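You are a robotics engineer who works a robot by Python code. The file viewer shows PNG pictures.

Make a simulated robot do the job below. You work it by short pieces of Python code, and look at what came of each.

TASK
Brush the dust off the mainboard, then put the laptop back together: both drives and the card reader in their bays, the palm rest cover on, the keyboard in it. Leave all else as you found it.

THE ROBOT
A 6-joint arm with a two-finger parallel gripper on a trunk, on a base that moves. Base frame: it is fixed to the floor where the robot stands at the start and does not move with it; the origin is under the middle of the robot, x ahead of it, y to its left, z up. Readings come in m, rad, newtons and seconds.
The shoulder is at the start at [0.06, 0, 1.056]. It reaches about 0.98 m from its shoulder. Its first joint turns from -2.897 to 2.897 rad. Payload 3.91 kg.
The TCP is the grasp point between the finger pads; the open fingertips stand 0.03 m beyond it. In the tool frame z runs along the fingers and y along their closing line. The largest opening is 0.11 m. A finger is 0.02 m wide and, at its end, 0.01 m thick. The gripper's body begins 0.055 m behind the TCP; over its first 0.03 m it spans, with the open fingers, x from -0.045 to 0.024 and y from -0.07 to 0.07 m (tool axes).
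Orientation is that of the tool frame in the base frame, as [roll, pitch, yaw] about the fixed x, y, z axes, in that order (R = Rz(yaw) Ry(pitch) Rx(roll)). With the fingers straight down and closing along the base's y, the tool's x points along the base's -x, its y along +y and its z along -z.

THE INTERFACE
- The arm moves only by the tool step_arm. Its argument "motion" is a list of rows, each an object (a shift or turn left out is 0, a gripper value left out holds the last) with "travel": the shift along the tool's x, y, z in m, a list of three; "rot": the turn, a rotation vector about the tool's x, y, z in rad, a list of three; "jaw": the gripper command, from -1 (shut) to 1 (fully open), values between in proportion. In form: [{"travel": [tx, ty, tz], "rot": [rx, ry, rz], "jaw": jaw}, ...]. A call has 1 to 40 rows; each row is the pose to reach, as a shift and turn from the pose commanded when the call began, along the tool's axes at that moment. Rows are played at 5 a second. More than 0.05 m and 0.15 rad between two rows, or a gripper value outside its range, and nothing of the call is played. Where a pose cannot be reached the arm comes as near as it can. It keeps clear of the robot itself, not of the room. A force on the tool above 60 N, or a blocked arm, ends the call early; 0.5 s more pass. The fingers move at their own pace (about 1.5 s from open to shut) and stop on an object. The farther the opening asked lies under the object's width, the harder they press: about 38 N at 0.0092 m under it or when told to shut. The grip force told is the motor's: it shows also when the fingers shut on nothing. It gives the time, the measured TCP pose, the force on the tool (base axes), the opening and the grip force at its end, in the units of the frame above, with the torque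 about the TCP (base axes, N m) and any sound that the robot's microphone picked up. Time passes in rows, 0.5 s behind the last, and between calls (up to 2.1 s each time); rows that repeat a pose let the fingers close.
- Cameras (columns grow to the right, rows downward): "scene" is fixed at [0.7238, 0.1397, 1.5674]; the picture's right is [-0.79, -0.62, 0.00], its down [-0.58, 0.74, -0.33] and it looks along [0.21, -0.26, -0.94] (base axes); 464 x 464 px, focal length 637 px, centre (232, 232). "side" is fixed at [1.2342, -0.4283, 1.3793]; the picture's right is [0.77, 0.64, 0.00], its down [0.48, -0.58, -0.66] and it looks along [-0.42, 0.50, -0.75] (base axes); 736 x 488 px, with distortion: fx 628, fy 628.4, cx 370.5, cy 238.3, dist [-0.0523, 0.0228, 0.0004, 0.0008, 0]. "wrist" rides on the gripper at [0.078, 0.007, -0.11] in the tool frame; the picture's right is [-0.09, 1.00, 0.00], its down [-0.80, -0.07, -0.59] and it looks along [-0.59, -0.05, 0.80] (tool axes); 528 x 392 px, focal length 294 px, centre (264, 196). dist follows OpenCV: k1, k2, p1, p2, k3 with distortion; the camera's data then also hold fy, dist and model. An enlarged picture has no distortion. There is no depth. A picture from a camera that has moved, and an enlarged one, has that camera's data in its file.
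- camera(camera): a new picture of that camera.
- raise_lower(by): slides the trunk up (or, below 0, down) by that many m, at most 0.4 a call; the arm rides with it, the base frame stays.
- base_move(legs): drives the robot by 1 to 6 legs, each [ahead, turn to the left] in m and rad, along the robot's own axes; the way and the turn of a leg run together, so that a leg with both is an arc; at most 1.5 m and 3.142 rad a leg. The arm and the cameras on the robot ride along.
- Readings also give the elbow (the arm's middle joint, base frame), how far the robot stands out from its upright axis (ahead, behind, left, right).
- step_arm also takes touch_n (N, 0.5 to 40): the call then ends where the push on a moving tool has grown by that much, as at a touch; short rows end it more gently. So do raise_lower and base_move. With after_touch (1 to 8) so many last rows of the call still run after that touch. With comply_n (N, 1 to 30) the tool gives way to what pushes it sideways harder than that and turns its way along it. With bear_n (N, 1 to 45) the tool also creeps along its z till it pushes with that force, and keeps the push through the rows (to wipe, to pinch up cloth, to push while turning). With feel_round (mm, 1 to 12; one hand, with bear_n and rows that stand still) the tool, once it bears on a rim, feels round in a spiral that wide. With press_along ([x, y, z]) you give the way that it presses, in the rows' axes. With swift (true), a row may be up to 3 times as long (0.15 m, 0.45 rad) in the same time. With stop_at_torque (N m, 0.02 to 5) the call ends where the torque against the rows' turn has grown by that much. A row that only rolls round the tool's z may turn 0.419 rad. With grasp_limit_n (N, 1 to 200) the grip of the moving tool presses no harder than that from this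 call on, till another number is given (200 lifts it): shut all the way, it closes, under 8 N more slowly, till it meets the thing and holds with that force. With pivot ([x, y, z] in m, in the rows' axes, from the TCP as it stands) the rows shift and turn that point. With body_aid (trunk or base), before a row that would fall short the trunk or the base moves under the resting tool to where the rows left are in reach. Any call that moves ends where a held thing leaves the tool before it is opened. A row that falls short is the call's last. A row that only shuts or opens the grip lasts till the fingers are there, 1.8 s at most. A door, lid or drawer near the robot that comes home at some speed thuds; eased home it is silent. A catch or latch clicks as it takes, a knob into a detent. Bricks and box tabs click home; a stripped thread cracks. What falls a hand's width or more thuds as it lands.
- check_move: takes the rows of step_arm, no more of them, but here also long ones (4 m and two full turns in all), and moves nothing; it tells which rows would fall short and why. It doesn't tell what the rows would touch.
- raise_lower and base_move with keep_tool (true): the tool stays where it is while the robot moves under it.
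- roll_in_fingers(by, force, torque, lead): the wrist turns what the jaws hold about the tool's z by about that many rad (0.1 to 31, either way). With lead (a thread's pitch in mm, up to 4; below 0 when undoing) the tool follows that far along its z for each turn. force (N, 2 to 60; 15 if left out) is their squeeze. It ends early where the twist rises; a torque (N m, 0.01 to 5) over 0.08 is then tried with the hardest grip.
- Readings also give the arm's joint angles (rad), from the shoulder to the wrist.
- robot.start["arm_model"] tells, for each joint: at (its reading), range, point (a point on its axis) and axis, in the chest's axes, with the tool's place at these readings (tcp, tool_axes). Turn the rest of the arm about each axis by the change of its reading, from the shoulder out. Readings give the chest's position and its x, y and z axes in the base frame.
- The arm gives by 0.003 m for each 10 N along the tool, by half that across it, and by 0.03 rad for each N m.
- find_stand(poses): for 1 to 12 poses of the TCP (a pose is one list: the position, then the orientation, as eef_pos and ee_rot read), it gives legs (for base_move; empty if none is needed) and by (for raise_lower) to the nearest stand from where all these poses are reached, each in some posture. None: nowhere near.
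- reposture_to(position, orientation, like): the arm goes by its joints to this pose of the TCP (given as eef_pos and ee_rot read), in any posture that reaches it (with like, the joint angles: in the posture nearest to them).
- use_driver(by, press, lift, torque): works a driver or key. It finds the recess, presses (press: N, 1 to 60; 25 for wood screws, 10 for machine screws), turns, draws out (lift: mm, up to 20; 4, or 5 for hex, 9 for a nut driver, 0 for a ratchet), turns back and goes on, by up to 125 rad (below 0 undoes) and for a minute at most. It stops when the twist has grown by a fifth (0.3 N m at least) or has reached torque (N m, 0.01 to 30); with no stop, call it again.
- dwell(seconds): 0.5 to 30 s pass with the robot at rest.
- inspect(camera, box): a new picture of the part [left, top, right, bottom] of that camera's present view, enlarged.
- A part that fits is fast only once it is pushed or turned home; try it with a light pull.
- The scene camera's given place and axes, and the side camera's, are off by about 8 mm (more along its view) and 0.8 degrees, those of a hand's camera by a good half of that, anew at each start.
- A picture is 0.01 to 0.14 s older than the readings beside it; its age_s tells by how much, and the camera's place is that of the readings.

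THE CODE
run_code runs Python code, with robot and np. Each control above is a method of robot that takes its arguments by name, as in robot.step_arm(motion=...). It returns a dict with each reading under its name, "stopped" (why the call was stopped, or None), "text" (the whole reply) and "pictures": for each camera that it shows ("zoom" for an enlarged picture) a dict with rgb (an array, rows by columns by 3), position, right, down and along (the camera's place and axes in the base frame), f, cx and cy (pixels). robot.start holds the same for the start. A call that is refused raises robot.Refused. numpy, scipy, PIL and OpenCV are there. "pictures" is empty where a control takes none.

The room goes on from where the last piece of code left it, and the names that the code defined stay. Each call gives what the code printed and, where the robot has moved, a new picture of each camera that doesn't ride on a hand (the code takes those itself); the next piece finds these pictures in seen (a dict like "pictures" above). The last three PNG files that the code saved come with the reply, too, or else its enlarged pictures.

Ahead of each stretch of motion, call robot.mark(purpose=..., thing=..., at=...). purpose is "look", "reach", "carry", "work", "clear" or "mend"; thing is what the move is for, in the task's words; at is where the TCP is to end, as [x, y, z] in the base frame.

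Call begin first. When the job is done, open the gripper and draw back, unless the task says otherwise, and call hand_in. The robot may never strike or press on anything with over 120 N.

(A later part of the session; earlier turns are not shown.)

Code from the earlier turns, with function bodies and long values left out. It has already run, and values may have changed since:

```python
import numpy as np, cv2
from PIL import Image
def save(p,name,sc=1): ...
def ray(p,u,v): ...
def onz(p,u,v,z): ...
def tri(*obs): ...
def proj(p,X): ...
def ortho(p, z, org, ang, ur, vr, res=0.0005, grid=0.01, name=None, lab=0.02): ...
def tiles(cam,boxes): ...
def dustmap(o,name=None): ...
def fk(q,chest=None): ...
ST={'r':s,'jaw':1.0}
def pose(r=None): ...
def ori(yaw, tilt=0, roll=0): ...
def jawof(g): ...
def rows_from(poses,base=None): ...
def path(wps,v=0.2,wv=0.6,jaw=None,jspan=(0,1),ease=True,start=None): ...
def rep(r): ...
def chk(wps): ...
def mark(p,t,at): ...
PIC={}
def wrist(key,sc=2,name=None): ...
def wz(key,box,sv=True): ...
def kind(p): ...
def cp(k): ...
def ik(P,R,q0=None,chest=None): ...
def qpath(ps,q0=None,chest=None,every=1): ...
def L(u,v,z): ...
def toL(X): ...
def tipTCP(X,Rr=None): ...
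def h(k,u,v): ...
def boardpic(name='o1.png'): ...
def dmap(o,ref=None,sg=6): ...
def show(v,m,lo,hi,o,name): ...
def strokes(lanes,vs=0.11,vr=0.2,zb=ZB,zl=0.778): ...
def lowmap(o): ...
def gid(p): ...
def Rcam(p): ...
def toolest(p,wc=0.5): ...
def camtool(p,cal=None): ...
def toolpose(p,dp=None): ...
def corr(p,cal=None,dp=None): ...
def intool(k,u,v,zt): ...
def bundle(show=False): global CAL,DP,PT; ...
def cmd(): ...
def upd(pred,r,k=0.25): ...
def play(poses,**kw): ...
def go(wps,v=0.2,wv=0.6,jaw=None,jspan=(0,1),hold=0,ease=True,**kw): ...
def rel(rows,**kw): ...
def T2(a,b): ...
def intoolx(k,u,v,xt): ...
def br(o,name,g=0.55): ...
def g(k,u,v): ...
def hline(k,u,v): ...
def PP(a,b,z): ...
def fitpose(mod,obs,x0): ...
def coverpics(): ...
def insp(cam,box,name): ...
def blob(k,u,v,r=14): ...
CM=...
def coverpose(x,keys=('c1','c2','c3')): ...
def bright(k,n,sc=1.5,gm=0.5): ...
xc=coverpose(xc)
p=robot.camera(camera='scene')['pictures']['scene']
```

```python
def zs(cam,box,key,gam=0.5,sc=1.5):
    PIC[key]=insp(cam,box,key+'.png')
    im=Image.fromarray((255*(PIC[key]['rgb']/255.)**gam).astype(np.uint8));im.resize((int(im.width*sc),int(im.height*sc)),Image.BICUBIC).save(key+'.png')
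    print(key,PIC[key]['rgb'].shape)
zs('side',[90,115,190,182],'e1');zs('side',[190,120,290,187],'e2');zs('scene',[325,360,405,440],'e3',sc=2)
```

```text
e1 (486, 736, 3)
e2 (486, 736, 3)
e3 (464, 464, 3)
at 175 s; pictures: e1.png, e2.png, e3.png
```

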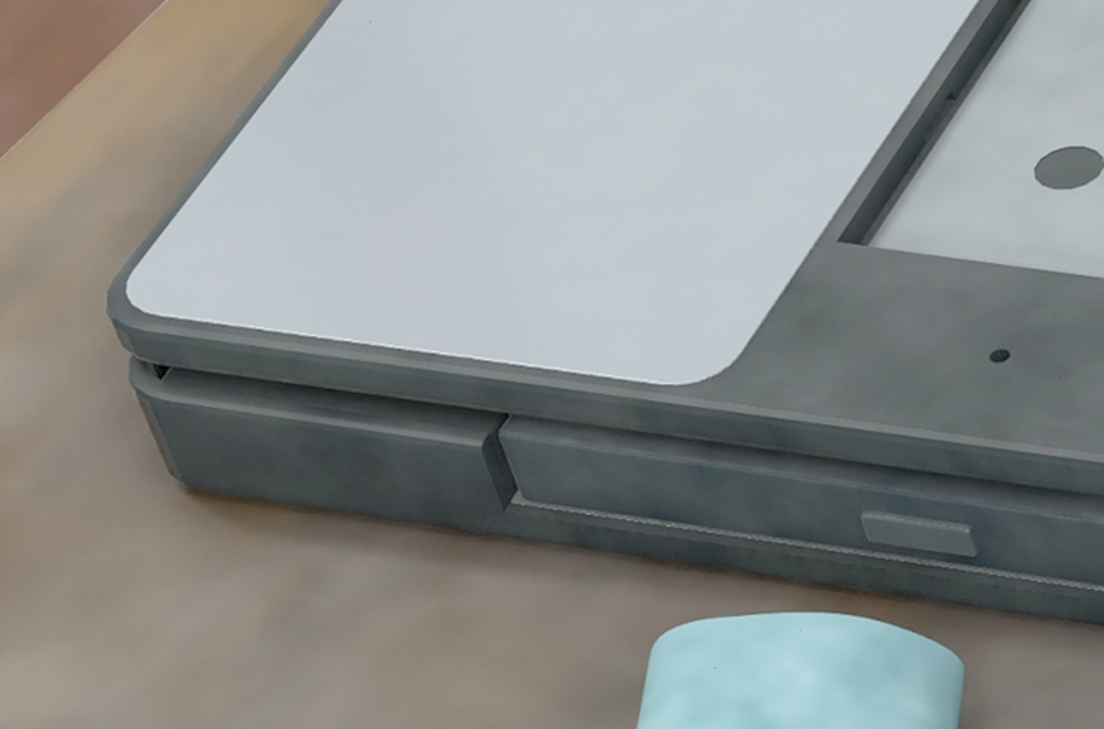

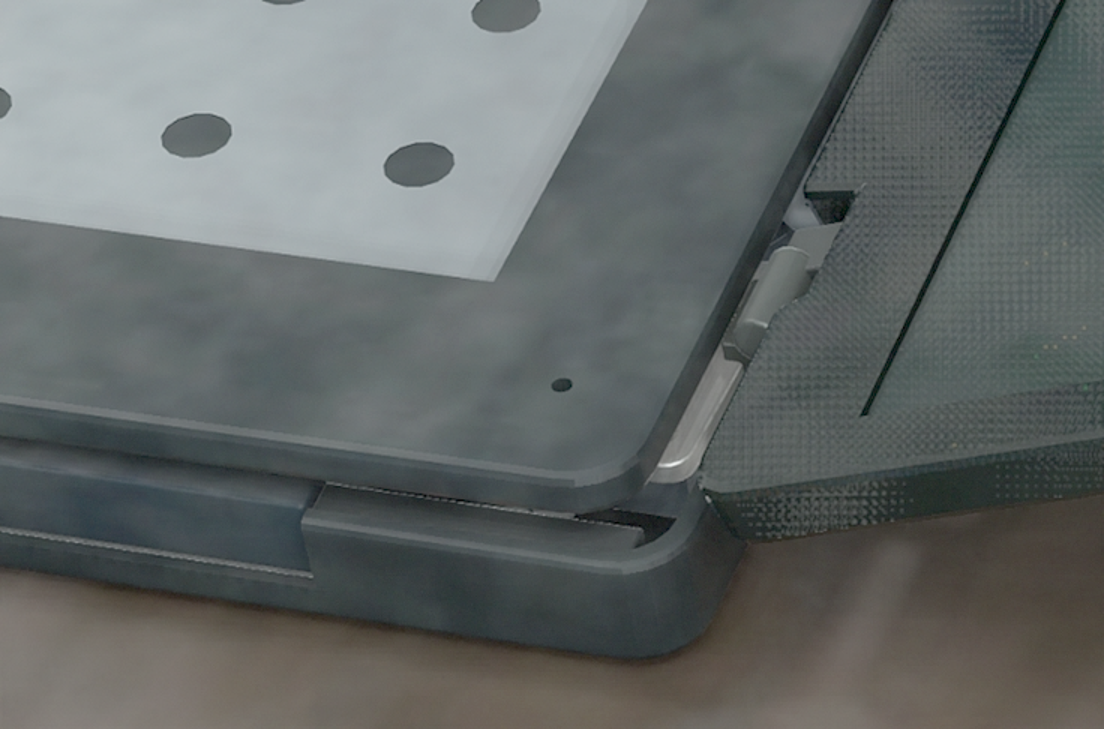

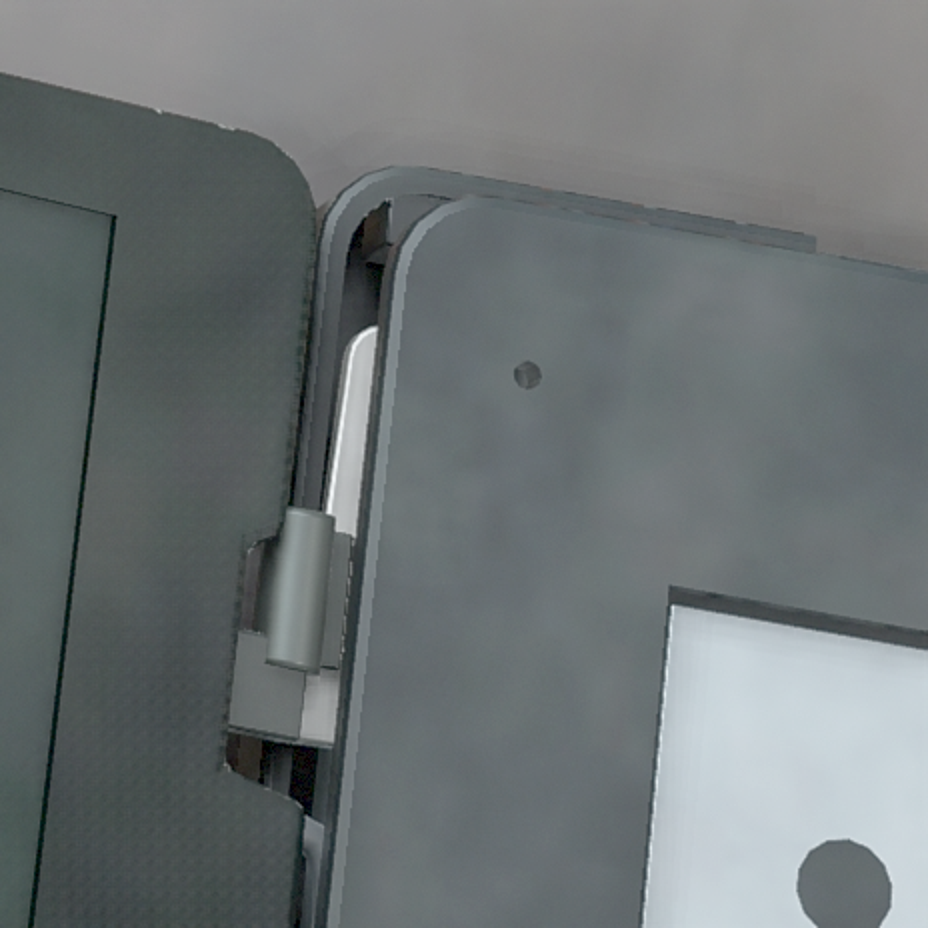

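```python
for k,p in PIC.items():
    print(k,p['rgb'].shape[:2],np.round(toL(p['position']),3),round(float(p['f'])))
print(CM)
print(xc)
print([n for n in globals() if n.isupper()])
```

```text
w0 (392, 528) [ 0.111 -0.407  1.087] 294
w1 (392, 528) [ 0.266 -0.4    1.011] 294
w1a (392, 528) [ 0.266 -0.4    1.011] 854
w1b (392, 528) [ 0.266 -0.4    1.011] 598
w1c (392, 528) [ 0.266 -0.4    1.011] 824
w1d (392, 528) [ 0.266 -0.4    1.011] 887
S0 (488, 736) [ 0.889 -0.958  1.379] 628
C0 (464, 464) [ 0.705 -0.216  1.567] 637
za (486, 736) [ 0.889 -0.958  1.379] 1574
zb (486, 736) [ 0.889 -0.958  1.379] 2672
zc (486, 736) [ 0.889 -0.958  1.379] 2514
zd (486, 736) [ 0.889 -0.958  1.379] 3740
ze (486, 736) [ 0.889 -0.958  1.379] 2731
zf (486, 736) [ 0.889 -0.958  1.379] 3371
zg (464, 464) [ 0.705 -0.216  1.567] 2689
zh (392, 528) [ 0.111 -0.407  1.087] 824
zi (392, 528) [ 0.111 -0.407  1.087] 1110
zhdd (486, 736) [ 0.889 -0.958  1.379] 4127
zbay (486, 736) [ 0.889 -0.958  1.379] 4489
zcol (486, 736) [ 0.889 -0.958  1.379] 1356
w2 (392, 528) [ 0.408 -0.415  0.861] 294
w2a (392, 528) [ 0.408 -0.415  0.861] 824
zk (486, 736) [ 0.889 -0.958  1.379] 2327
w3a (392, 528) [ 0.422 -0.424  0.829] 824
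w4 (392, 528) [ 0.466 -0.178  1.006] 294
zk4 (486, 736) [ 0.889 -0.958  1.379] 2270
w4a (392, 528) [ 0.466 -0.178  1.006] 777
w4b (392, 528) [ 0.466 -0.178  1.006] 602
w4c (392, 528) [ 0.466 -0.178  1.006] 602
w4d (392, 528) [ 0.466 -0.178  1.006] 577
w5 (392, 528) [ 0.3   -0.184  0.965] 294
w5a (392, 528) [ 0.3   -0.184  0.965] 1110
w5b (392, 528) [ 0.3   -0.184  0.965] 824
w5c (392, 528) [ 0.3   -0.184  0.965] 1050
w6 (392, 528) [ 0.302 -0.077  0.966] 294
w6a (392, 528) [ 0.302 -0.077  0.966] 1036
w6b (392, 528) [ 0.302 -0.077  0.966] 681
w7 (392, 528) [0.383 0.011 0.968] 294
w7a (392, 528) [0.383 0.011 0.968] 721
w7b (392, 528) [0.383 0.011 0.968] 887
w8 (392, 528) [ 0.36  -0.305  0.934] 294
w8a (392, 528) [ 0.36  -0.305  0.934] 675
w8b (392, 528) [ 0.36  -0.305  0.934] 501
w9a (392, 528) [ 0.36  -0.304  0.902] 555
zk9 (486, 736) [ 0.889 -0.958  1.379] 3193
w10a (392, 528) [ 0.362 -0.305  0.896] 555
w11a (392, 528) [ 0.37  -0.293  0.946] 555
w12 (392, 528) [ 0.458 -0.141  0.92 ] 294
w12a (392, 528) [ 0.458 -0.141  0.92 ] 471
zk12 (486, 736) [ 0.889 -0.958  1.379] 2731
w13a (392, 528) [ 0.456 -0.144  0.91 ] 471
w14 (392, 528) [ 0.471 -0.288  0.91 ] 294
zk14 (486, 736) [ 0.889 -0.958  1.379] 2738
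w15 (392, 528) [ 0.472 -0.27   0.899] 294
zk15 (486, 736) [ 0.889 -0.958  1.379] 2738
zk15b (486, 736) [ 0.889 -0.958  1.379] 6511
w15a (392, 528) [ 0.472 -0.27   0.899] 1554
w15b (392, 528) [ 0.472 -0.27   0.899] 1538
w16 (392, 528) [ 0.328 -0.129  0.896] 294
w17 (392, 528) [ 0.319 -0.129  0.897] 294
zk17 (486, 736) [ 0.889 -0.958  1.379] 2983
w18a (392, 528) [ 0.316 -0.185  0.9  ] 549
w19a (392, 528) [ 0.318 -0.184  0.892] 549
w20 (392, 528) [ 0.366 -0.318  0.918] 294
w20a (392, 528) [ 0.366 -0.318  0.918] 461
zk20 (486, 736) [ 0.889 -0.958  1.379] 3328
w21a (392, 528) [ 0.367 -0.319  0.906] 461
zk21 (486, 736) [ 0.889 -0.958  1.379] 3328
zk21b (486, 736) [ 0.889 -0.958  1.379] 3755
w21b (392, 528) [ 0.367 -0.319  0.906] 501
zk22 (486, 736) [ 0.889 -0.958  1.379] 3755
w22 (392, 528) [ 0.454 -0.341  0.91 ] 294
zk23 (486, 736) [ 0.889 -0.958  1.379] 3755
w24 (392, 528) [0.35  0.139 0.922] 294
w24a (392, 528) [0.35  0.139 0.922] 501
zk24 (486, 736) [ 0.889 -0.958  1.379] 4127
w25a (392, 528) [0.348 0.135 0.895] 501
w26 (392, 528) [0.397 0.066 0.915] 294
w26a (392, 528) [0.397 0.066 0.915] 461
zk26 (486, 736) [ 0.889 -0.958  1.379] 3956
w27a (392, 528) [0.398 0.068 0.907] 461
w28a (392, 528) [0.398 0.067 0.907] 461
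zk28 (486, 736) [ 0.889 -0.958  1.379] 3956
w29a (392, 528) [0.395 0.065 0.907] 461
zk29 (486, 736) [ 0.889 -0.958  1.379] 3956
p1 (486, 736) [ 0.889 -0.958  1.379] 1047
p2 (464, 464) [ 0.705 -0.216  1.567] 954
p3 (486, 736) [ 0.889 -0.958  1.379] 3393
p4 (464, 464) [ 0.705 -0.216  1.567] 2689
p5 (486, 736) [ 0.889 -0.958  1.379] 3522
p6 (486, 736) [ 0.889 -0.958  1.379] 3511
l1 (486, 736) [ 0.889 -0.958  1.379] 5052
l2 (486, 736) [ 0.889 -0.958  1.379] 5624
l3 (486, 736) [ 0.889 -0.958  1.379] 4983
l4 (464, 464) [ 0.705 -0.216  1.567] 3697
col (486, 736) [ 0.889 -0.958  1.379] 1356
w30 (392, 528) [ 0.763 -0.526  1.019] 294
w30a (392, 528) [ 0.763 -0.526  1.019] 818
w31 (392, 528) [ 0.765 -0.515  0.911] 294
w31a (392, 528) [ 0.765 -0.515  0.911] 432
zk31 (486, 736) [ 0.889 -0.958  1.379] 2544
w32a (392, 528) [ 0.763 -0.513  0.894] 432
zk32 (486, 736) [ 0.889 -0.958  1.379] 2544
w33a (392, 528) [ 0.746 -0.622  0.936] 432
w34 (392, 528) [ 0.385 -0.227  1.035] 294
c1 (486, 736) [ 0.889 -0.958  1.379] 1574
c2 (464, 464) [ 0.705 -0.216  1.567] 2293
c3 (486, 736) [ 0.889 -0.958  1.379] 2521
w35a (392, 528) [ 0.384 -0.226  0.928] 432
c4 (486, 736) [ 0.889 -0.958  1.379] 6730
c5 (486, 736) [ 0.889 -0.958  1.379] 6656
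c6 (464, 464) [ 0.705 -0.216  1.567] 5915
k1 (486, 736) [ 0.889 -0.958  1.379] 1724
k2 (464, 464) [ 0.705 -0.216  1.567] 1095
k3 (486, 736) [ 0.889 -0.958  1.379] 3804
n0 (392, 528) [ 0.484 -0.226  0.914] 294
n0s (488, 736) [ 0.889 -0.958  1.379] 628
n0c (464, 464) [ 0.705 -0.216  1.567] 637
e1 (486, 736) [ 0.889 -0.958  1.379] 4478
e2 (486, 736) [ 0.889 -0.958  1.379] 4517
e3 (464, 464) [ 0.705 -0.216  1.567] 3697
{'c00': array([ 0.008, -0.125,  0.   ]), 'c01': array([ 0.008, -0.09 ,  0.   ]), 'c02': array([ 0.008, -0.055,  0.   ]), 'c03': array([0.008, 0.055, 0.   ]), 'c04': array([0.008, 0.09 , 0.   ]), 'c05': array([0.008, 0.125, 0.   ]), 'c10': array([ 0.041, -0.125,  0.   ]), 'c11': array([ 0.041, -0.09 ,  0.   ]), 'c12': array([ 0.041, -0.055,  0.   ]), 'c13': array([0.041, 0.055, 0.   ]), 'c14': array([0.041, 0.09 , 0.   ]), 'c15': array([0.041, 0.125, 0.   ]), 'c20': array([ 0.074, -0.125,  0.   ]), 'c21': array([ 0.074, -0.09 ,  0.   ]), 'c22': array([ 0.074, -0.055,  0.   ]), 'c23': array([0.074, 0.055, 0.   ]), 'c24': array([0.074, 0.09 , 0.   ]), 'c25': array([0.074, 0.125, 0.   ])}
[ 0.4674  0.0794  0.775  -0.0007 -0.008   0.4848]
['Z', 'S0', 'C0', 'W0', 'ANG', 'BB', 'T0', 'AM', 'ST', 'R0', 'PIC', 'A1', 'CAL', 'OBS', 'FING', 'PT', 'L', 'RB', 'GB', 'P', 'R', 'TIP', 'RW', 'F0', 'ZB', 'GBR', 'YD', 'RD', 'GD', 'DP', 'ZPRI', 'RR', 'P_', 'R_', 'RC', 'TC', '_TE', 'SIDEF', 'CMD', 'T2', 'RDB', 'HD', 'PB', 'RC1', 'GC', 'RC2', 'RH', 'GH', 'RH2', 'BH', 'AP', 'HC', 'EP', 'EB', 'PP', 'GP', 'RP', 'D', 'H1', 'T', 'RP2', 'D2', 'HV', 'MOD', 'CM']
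at 175 s; pictures: none, as the robot has not moved
```

```python
A28=np.radians(28)
org=L(0,0,0)
print(org)
o1=ortho(cp('w4'),0.7685,org[:2],A28,(0.32,0.61),(-0.36,0.06),res=0.0003,grid=0.01,name='o1.png')
o2=ortho(cp('p1'),0.7685,org[:2],A28,(0.32,0.61),(-0.36,0.06),res=0.0003,grid=0.01)
o3=ortho(cp('n0s'),0.7795,org[:2],A28,(0.32,0.61),(-0.36,0.06),res=0.0003,grid=0.01)
for o,n in [(o1,'o1.png'),(o2,'o2.png'),(o3,'o3.png')]:
    Image.fromarray((255*(o/255.)**0.65).astype(np.uint8)).save(n)
```

```text
[0. 0. 0.]
at 175 s; pictures: o1.png, o2.png, o3.png
```

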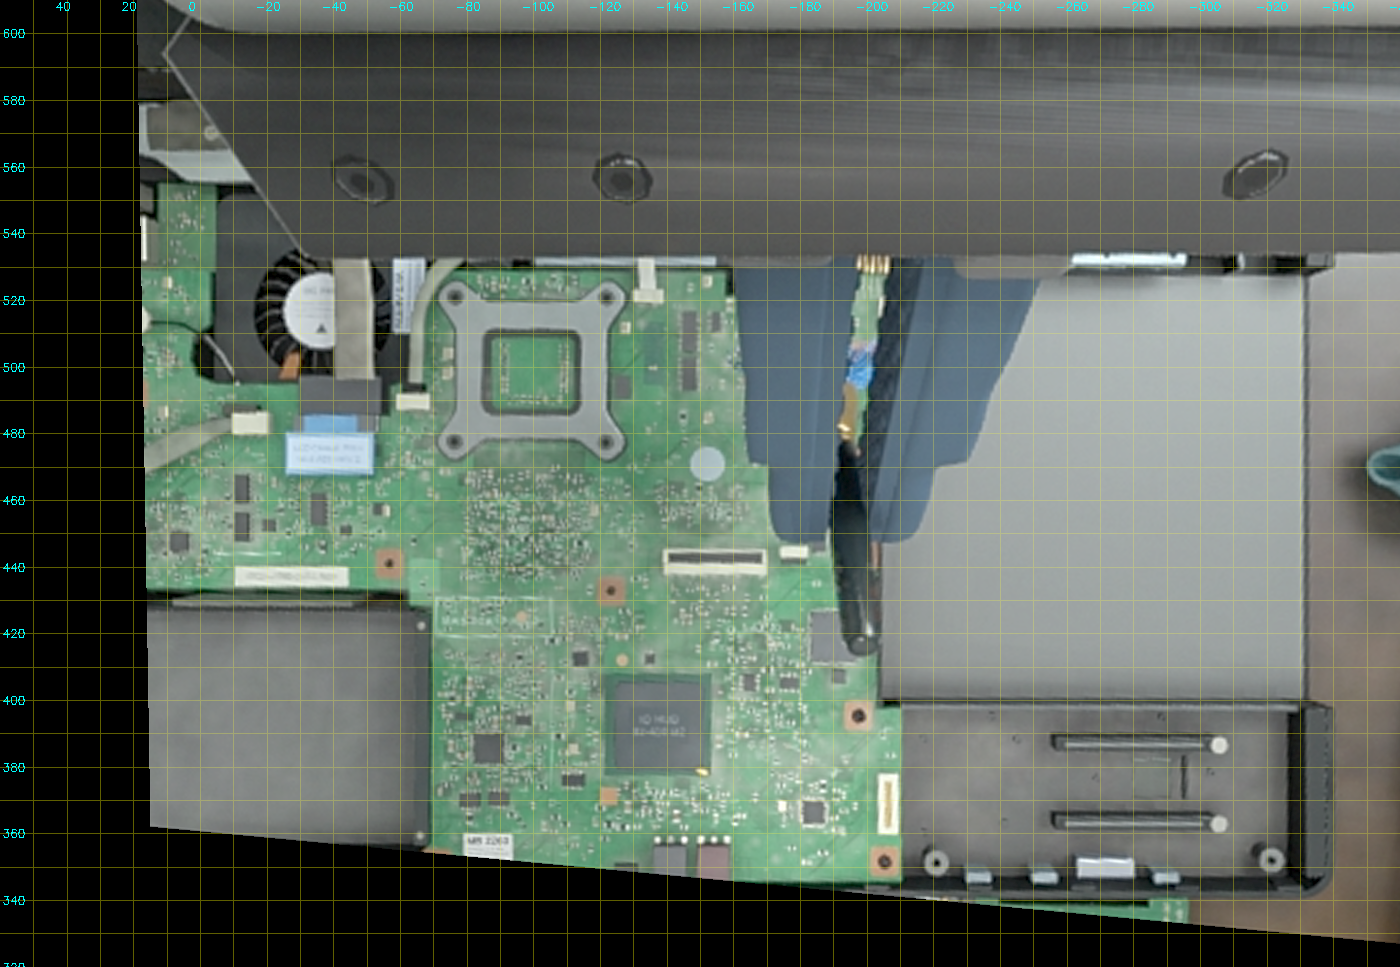

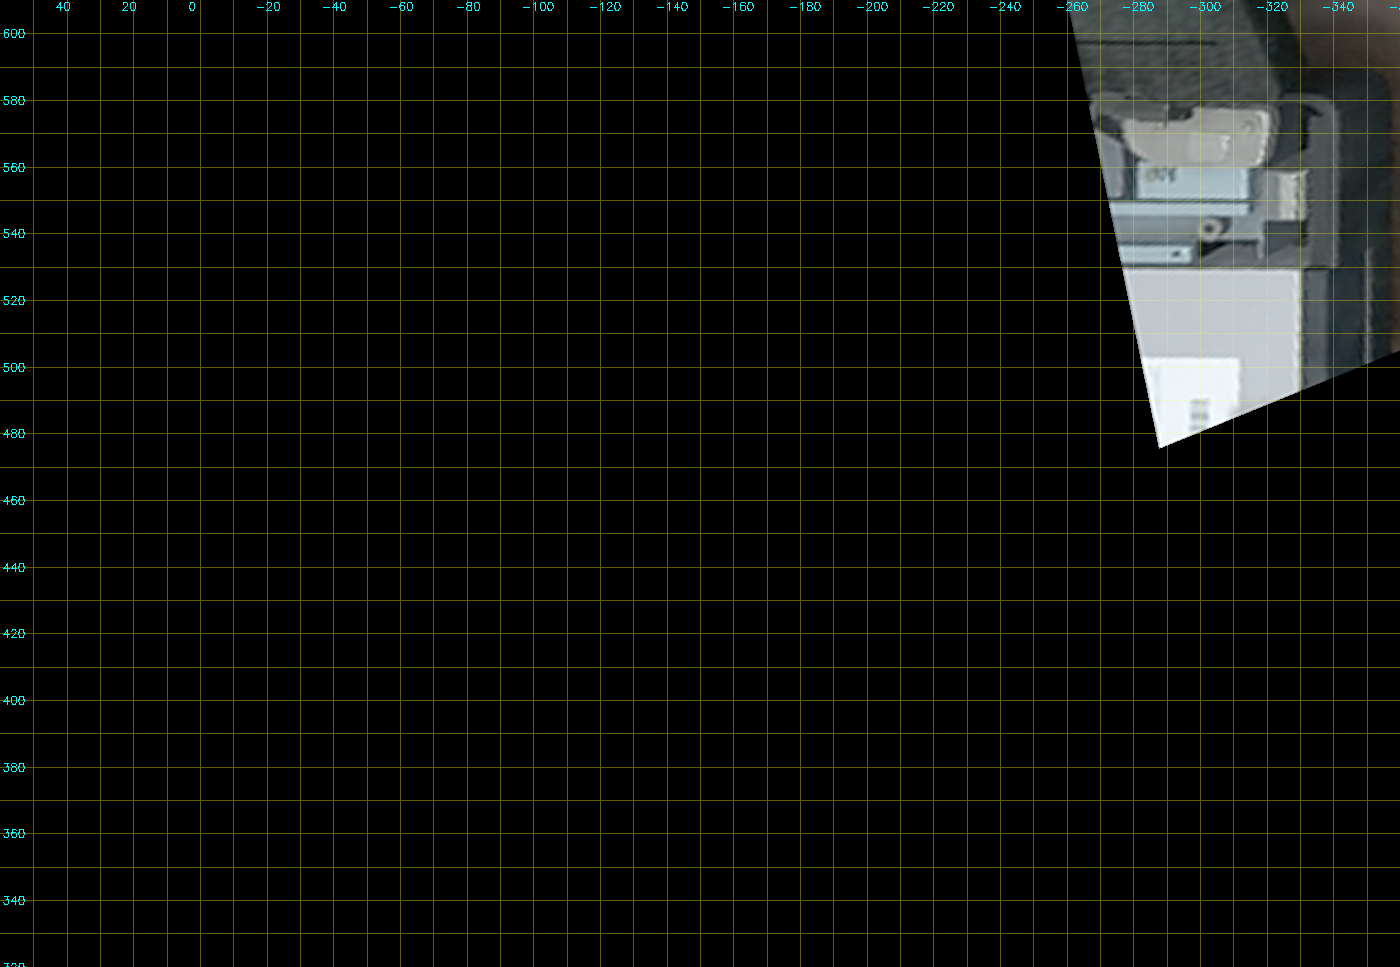

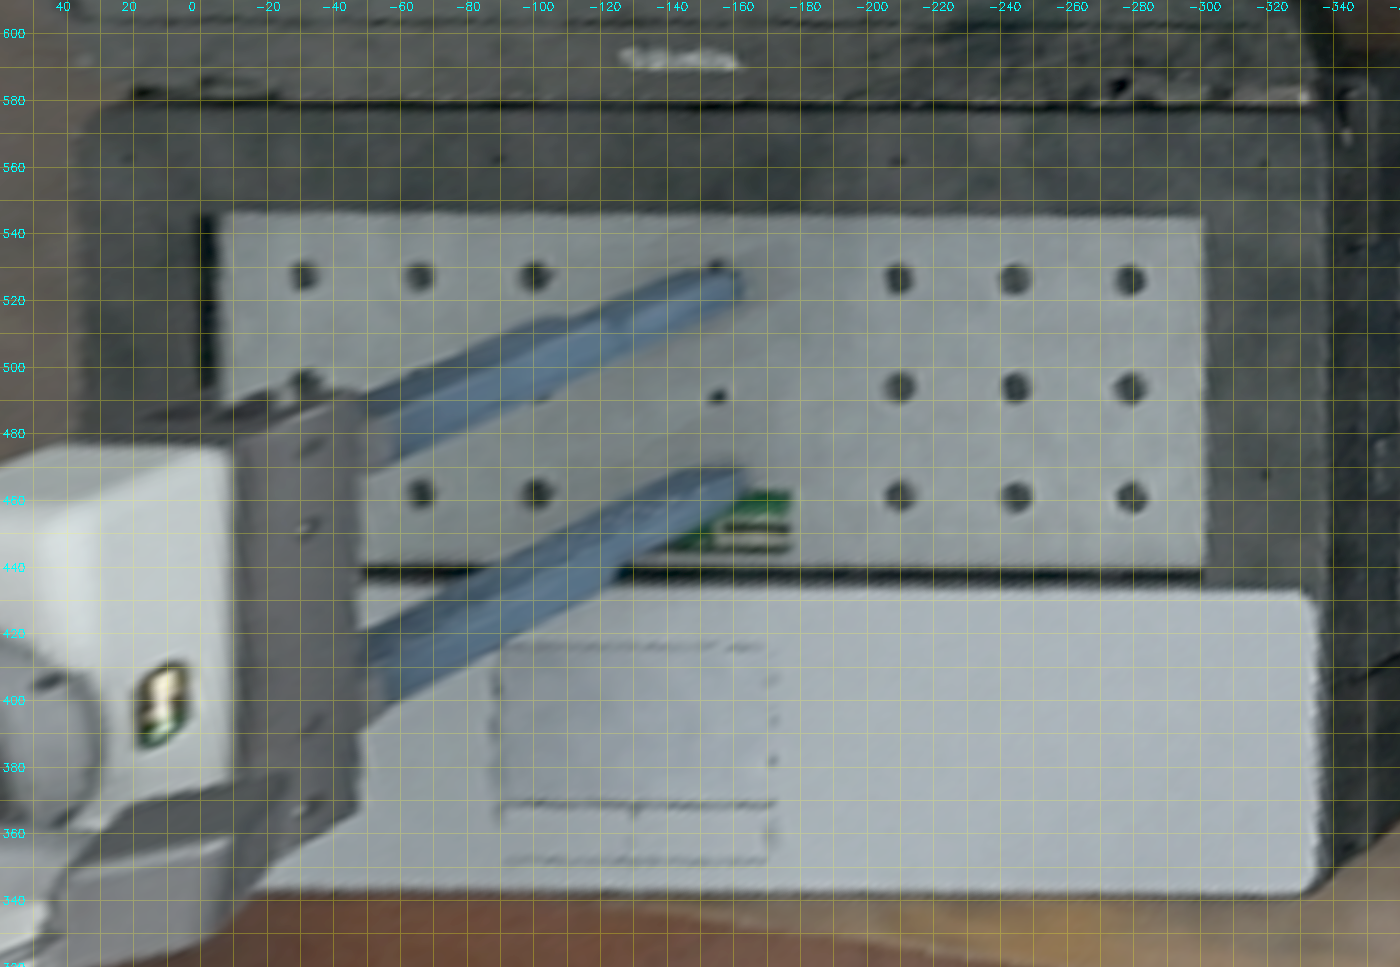

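```python
ims=[]
for k in ['w7','w26','w24','w6']:
    o=ortho(cp(k),0.7685,org[:2],A28,(0.32,0.61),(-0.03,0.075),res=0.0003,grid=0.01)
    ims.append((255*(o/255.)**0.6).astype(np.uint8))
Image.fromarray(np.hstack(ims)).save('o1.png')
ims=[]
for k in ['S0','za','col']:
    o=ortho(cp(k),0.7685,org[:2],A28,(0.32,0.61),(-0.03,0.075),res=0.0003,grid=0.01)
    ims.append((255*(o/255.)**0.6).astype(np.uint8))
Image.fromarray(np.hstack(ims)).save('o2.png')
```

```text
at 175 s; pictures: o1.png, o2.png
```

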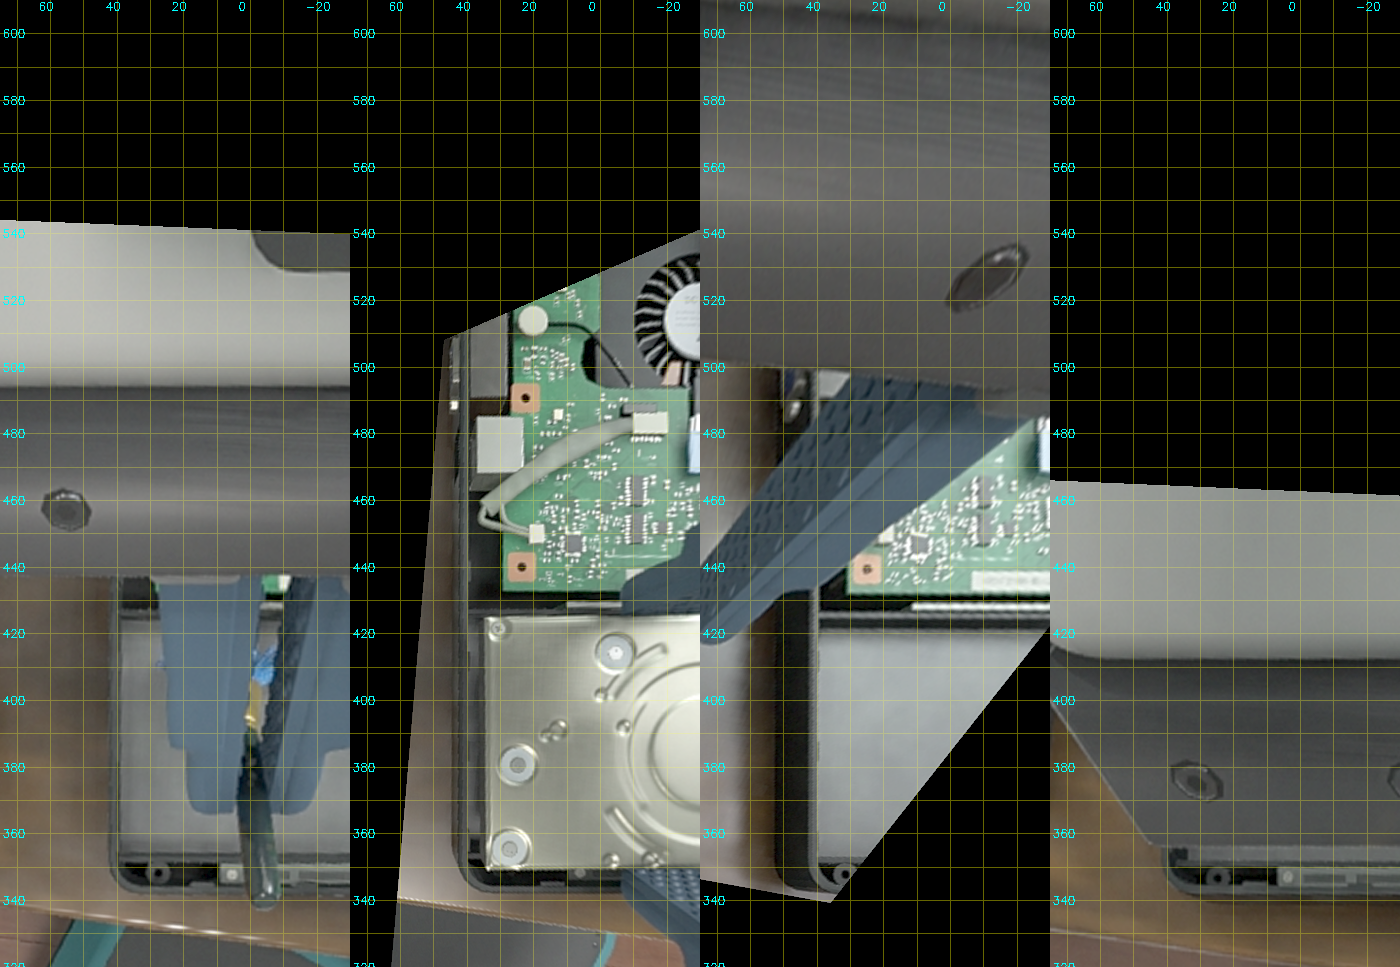

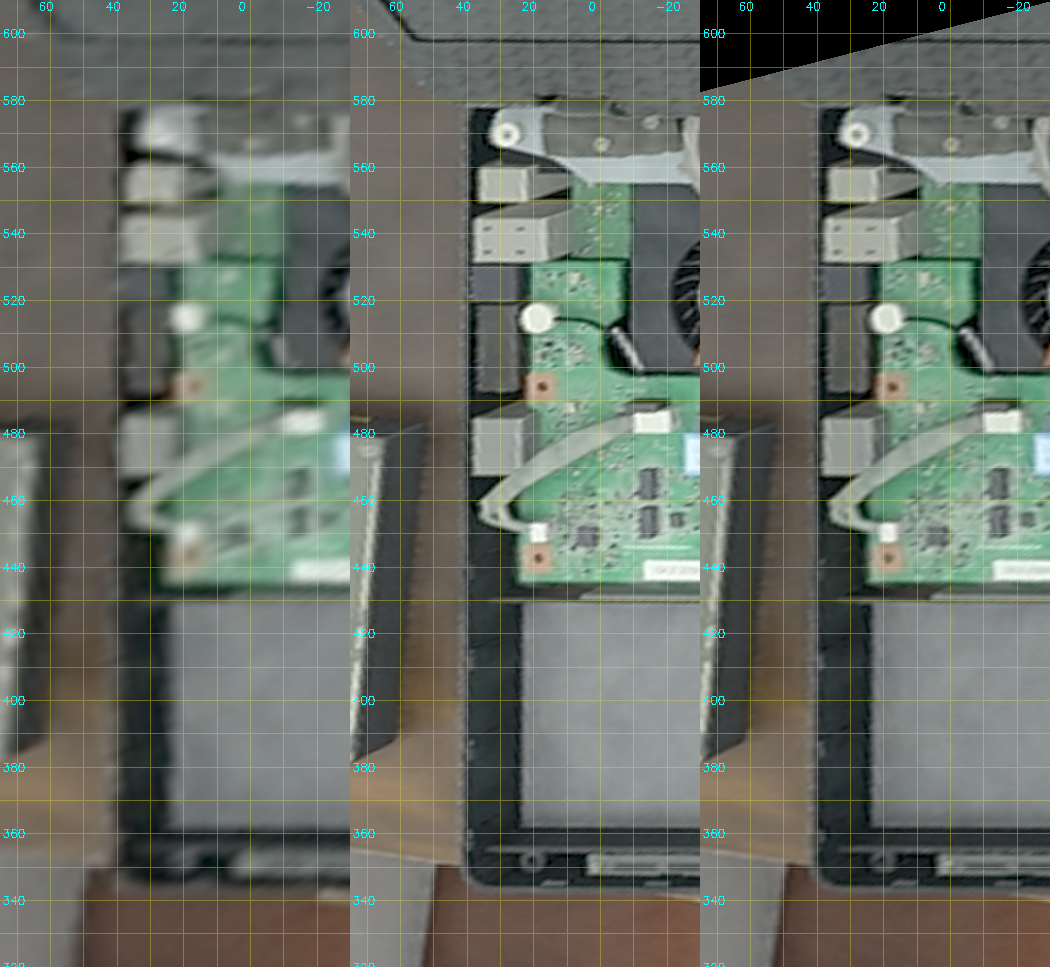

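```python
def sheet(keys,name,gam=0.55,cols=2):
    ims=[]
    for k in keys:
        im=(255*(PIC[k]['rgb']/255.)**gam).astype(np.uint8)
        im=cv2.resize(im,(736,int(im.shape[0]*736/im.shape[1])))
        c=np.zeros((560,736,3),np.uint8);c[:min(560,im.shape[0])]=im[:560]
        cv2.putText(c,k,(5,20),0,0.7,(255,255,0),2);ims.append(c)
    while len(ims)%cols: ims.append(np.zeros_like(ims[0]))
    Image.fromarray(np.vstack([np.hstack(ims[i:i+cols]) for i in range(0,len(ims),cols)])).save(name)
sheet(['p3','p5','p6','p4'],'o1.png');sheet(['c4','c5','c6','k3'],'o2.png');sheet(['l1','l2','l3','l4'],'o3.png')
```

```text
at 175 s; pictures: o1.png, o2.png, o3.png
```

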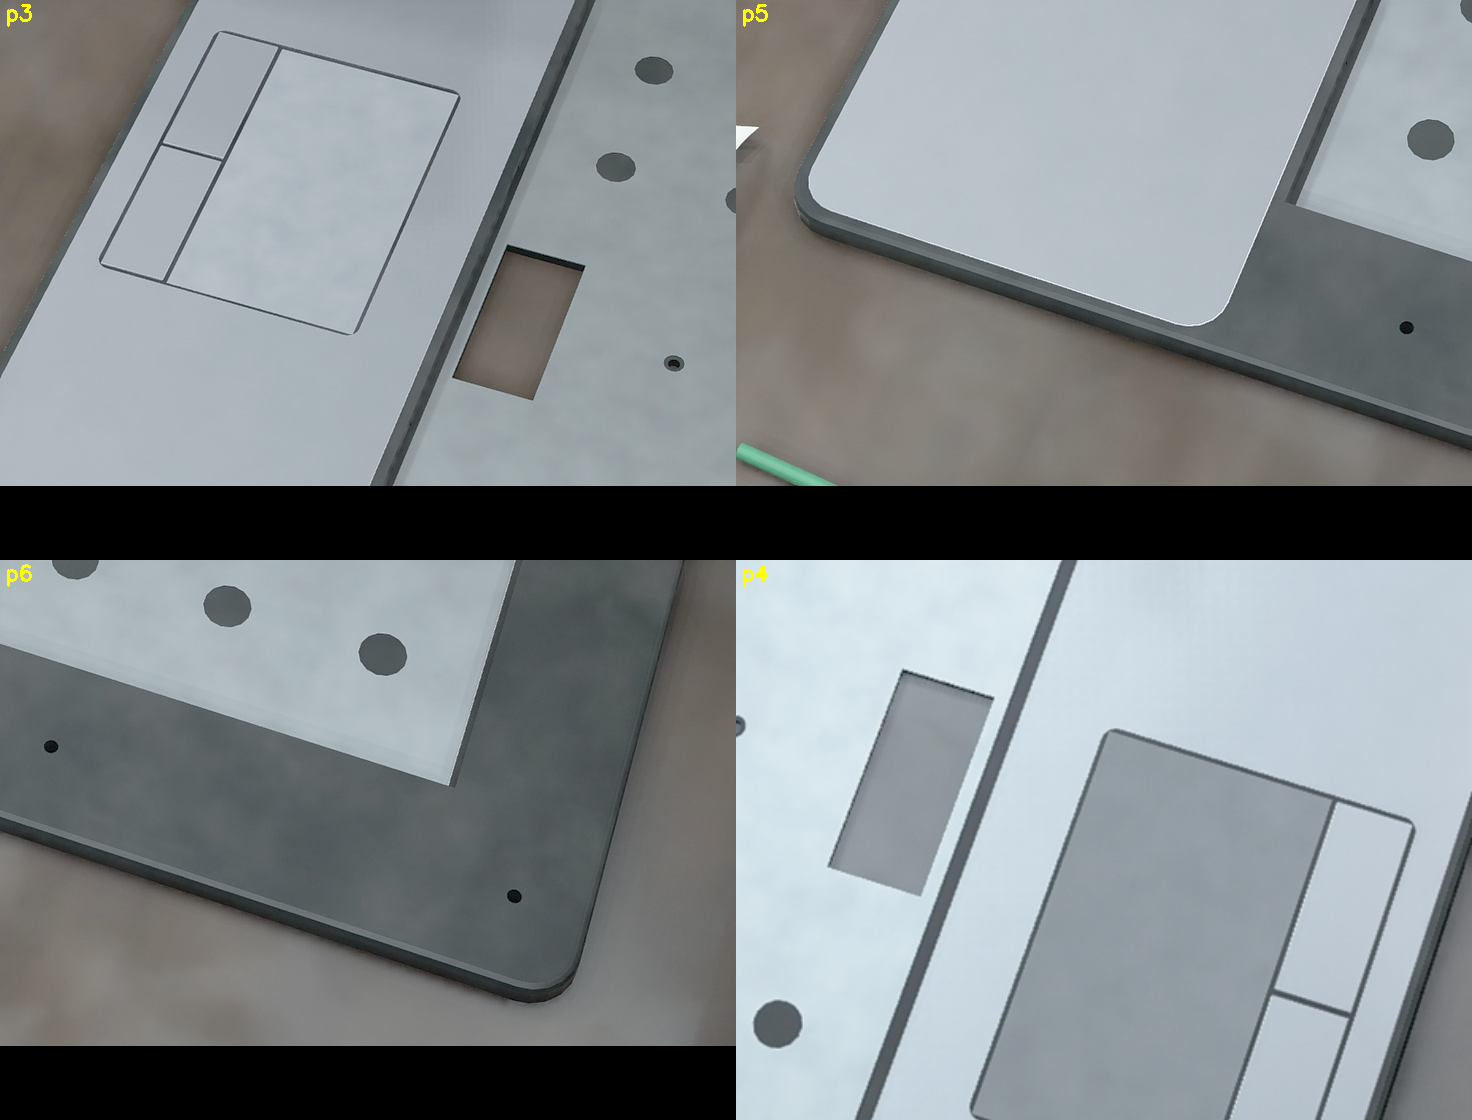

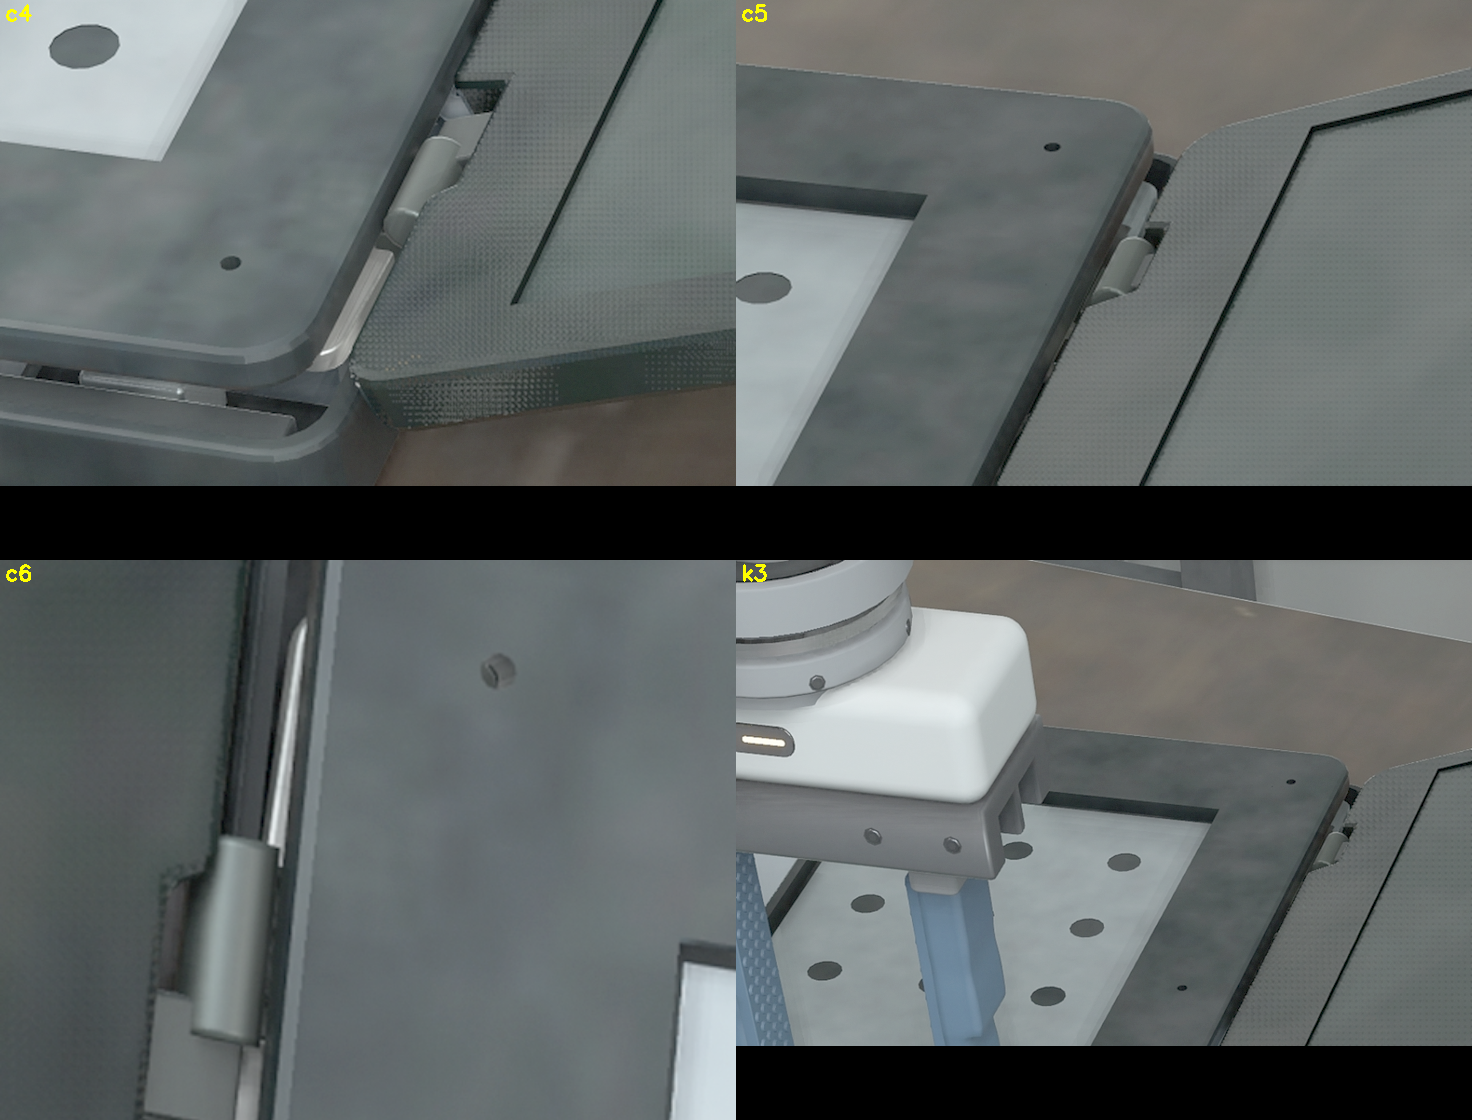

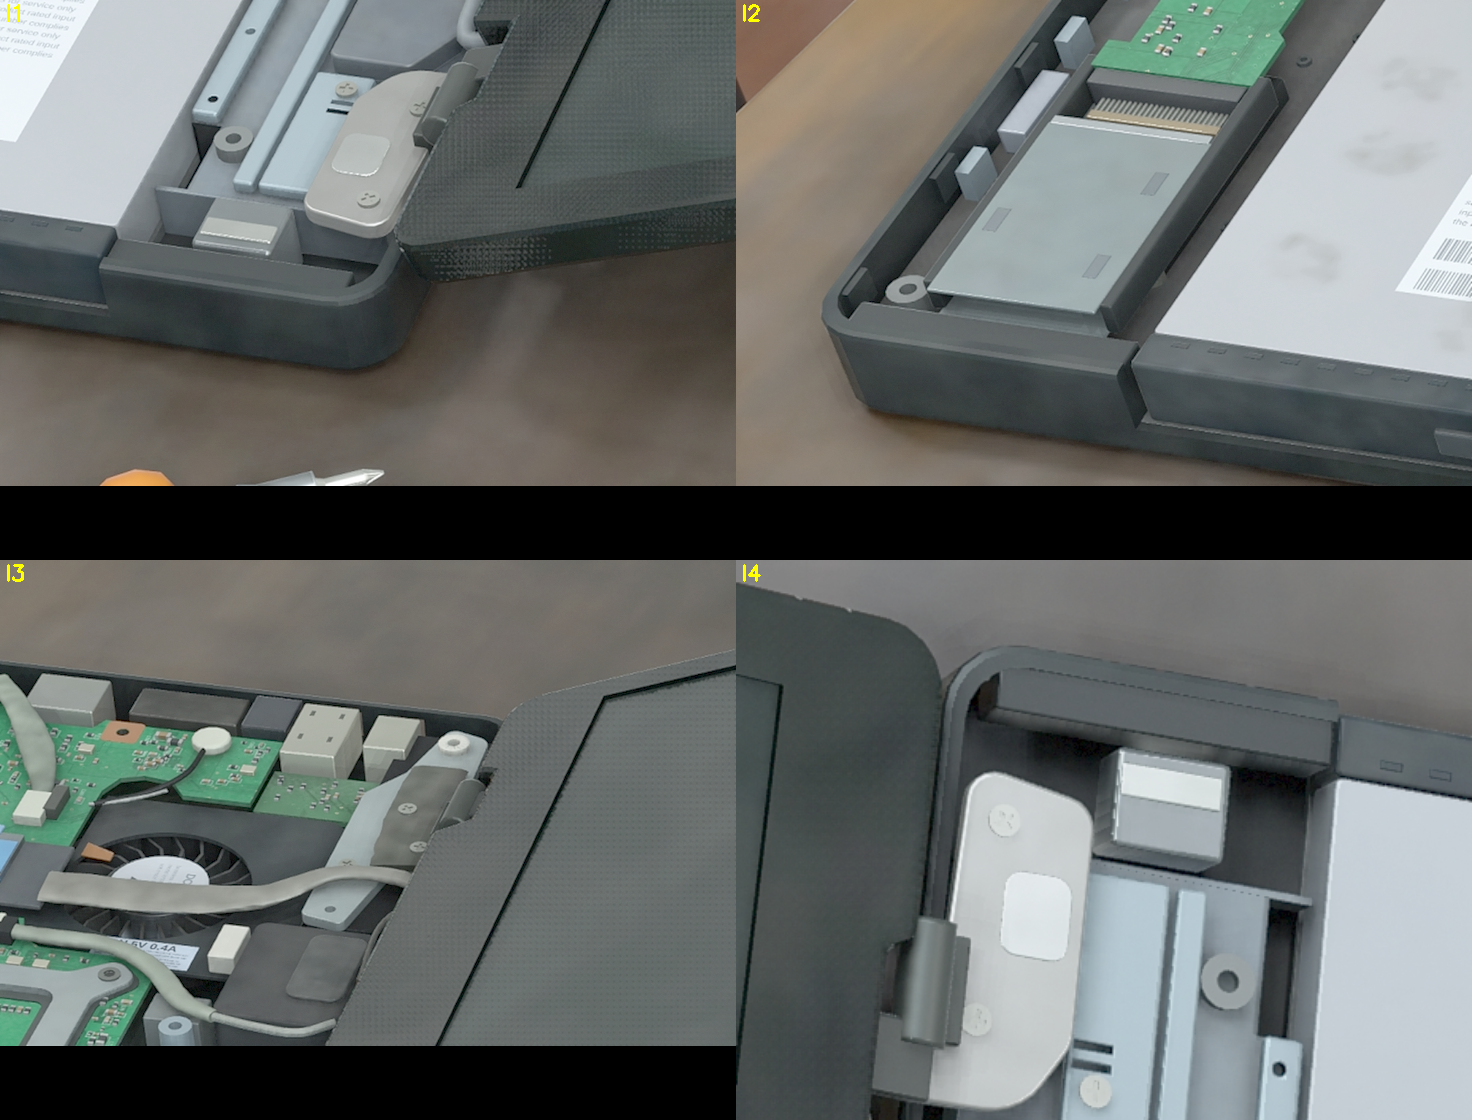

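```python
zs('side',[385,-0,465,53],'f1');zs('side',[370,105,450,158],'f2');zs('scene',[150,315,230,395],'f3',sc=2)
```

```text
f1 (486, 736, 3)
f2 (486, 736, 3)
f3 (464, 464, 3)
at 175 s; pictures: f1.png, f2.png, f3.png
```

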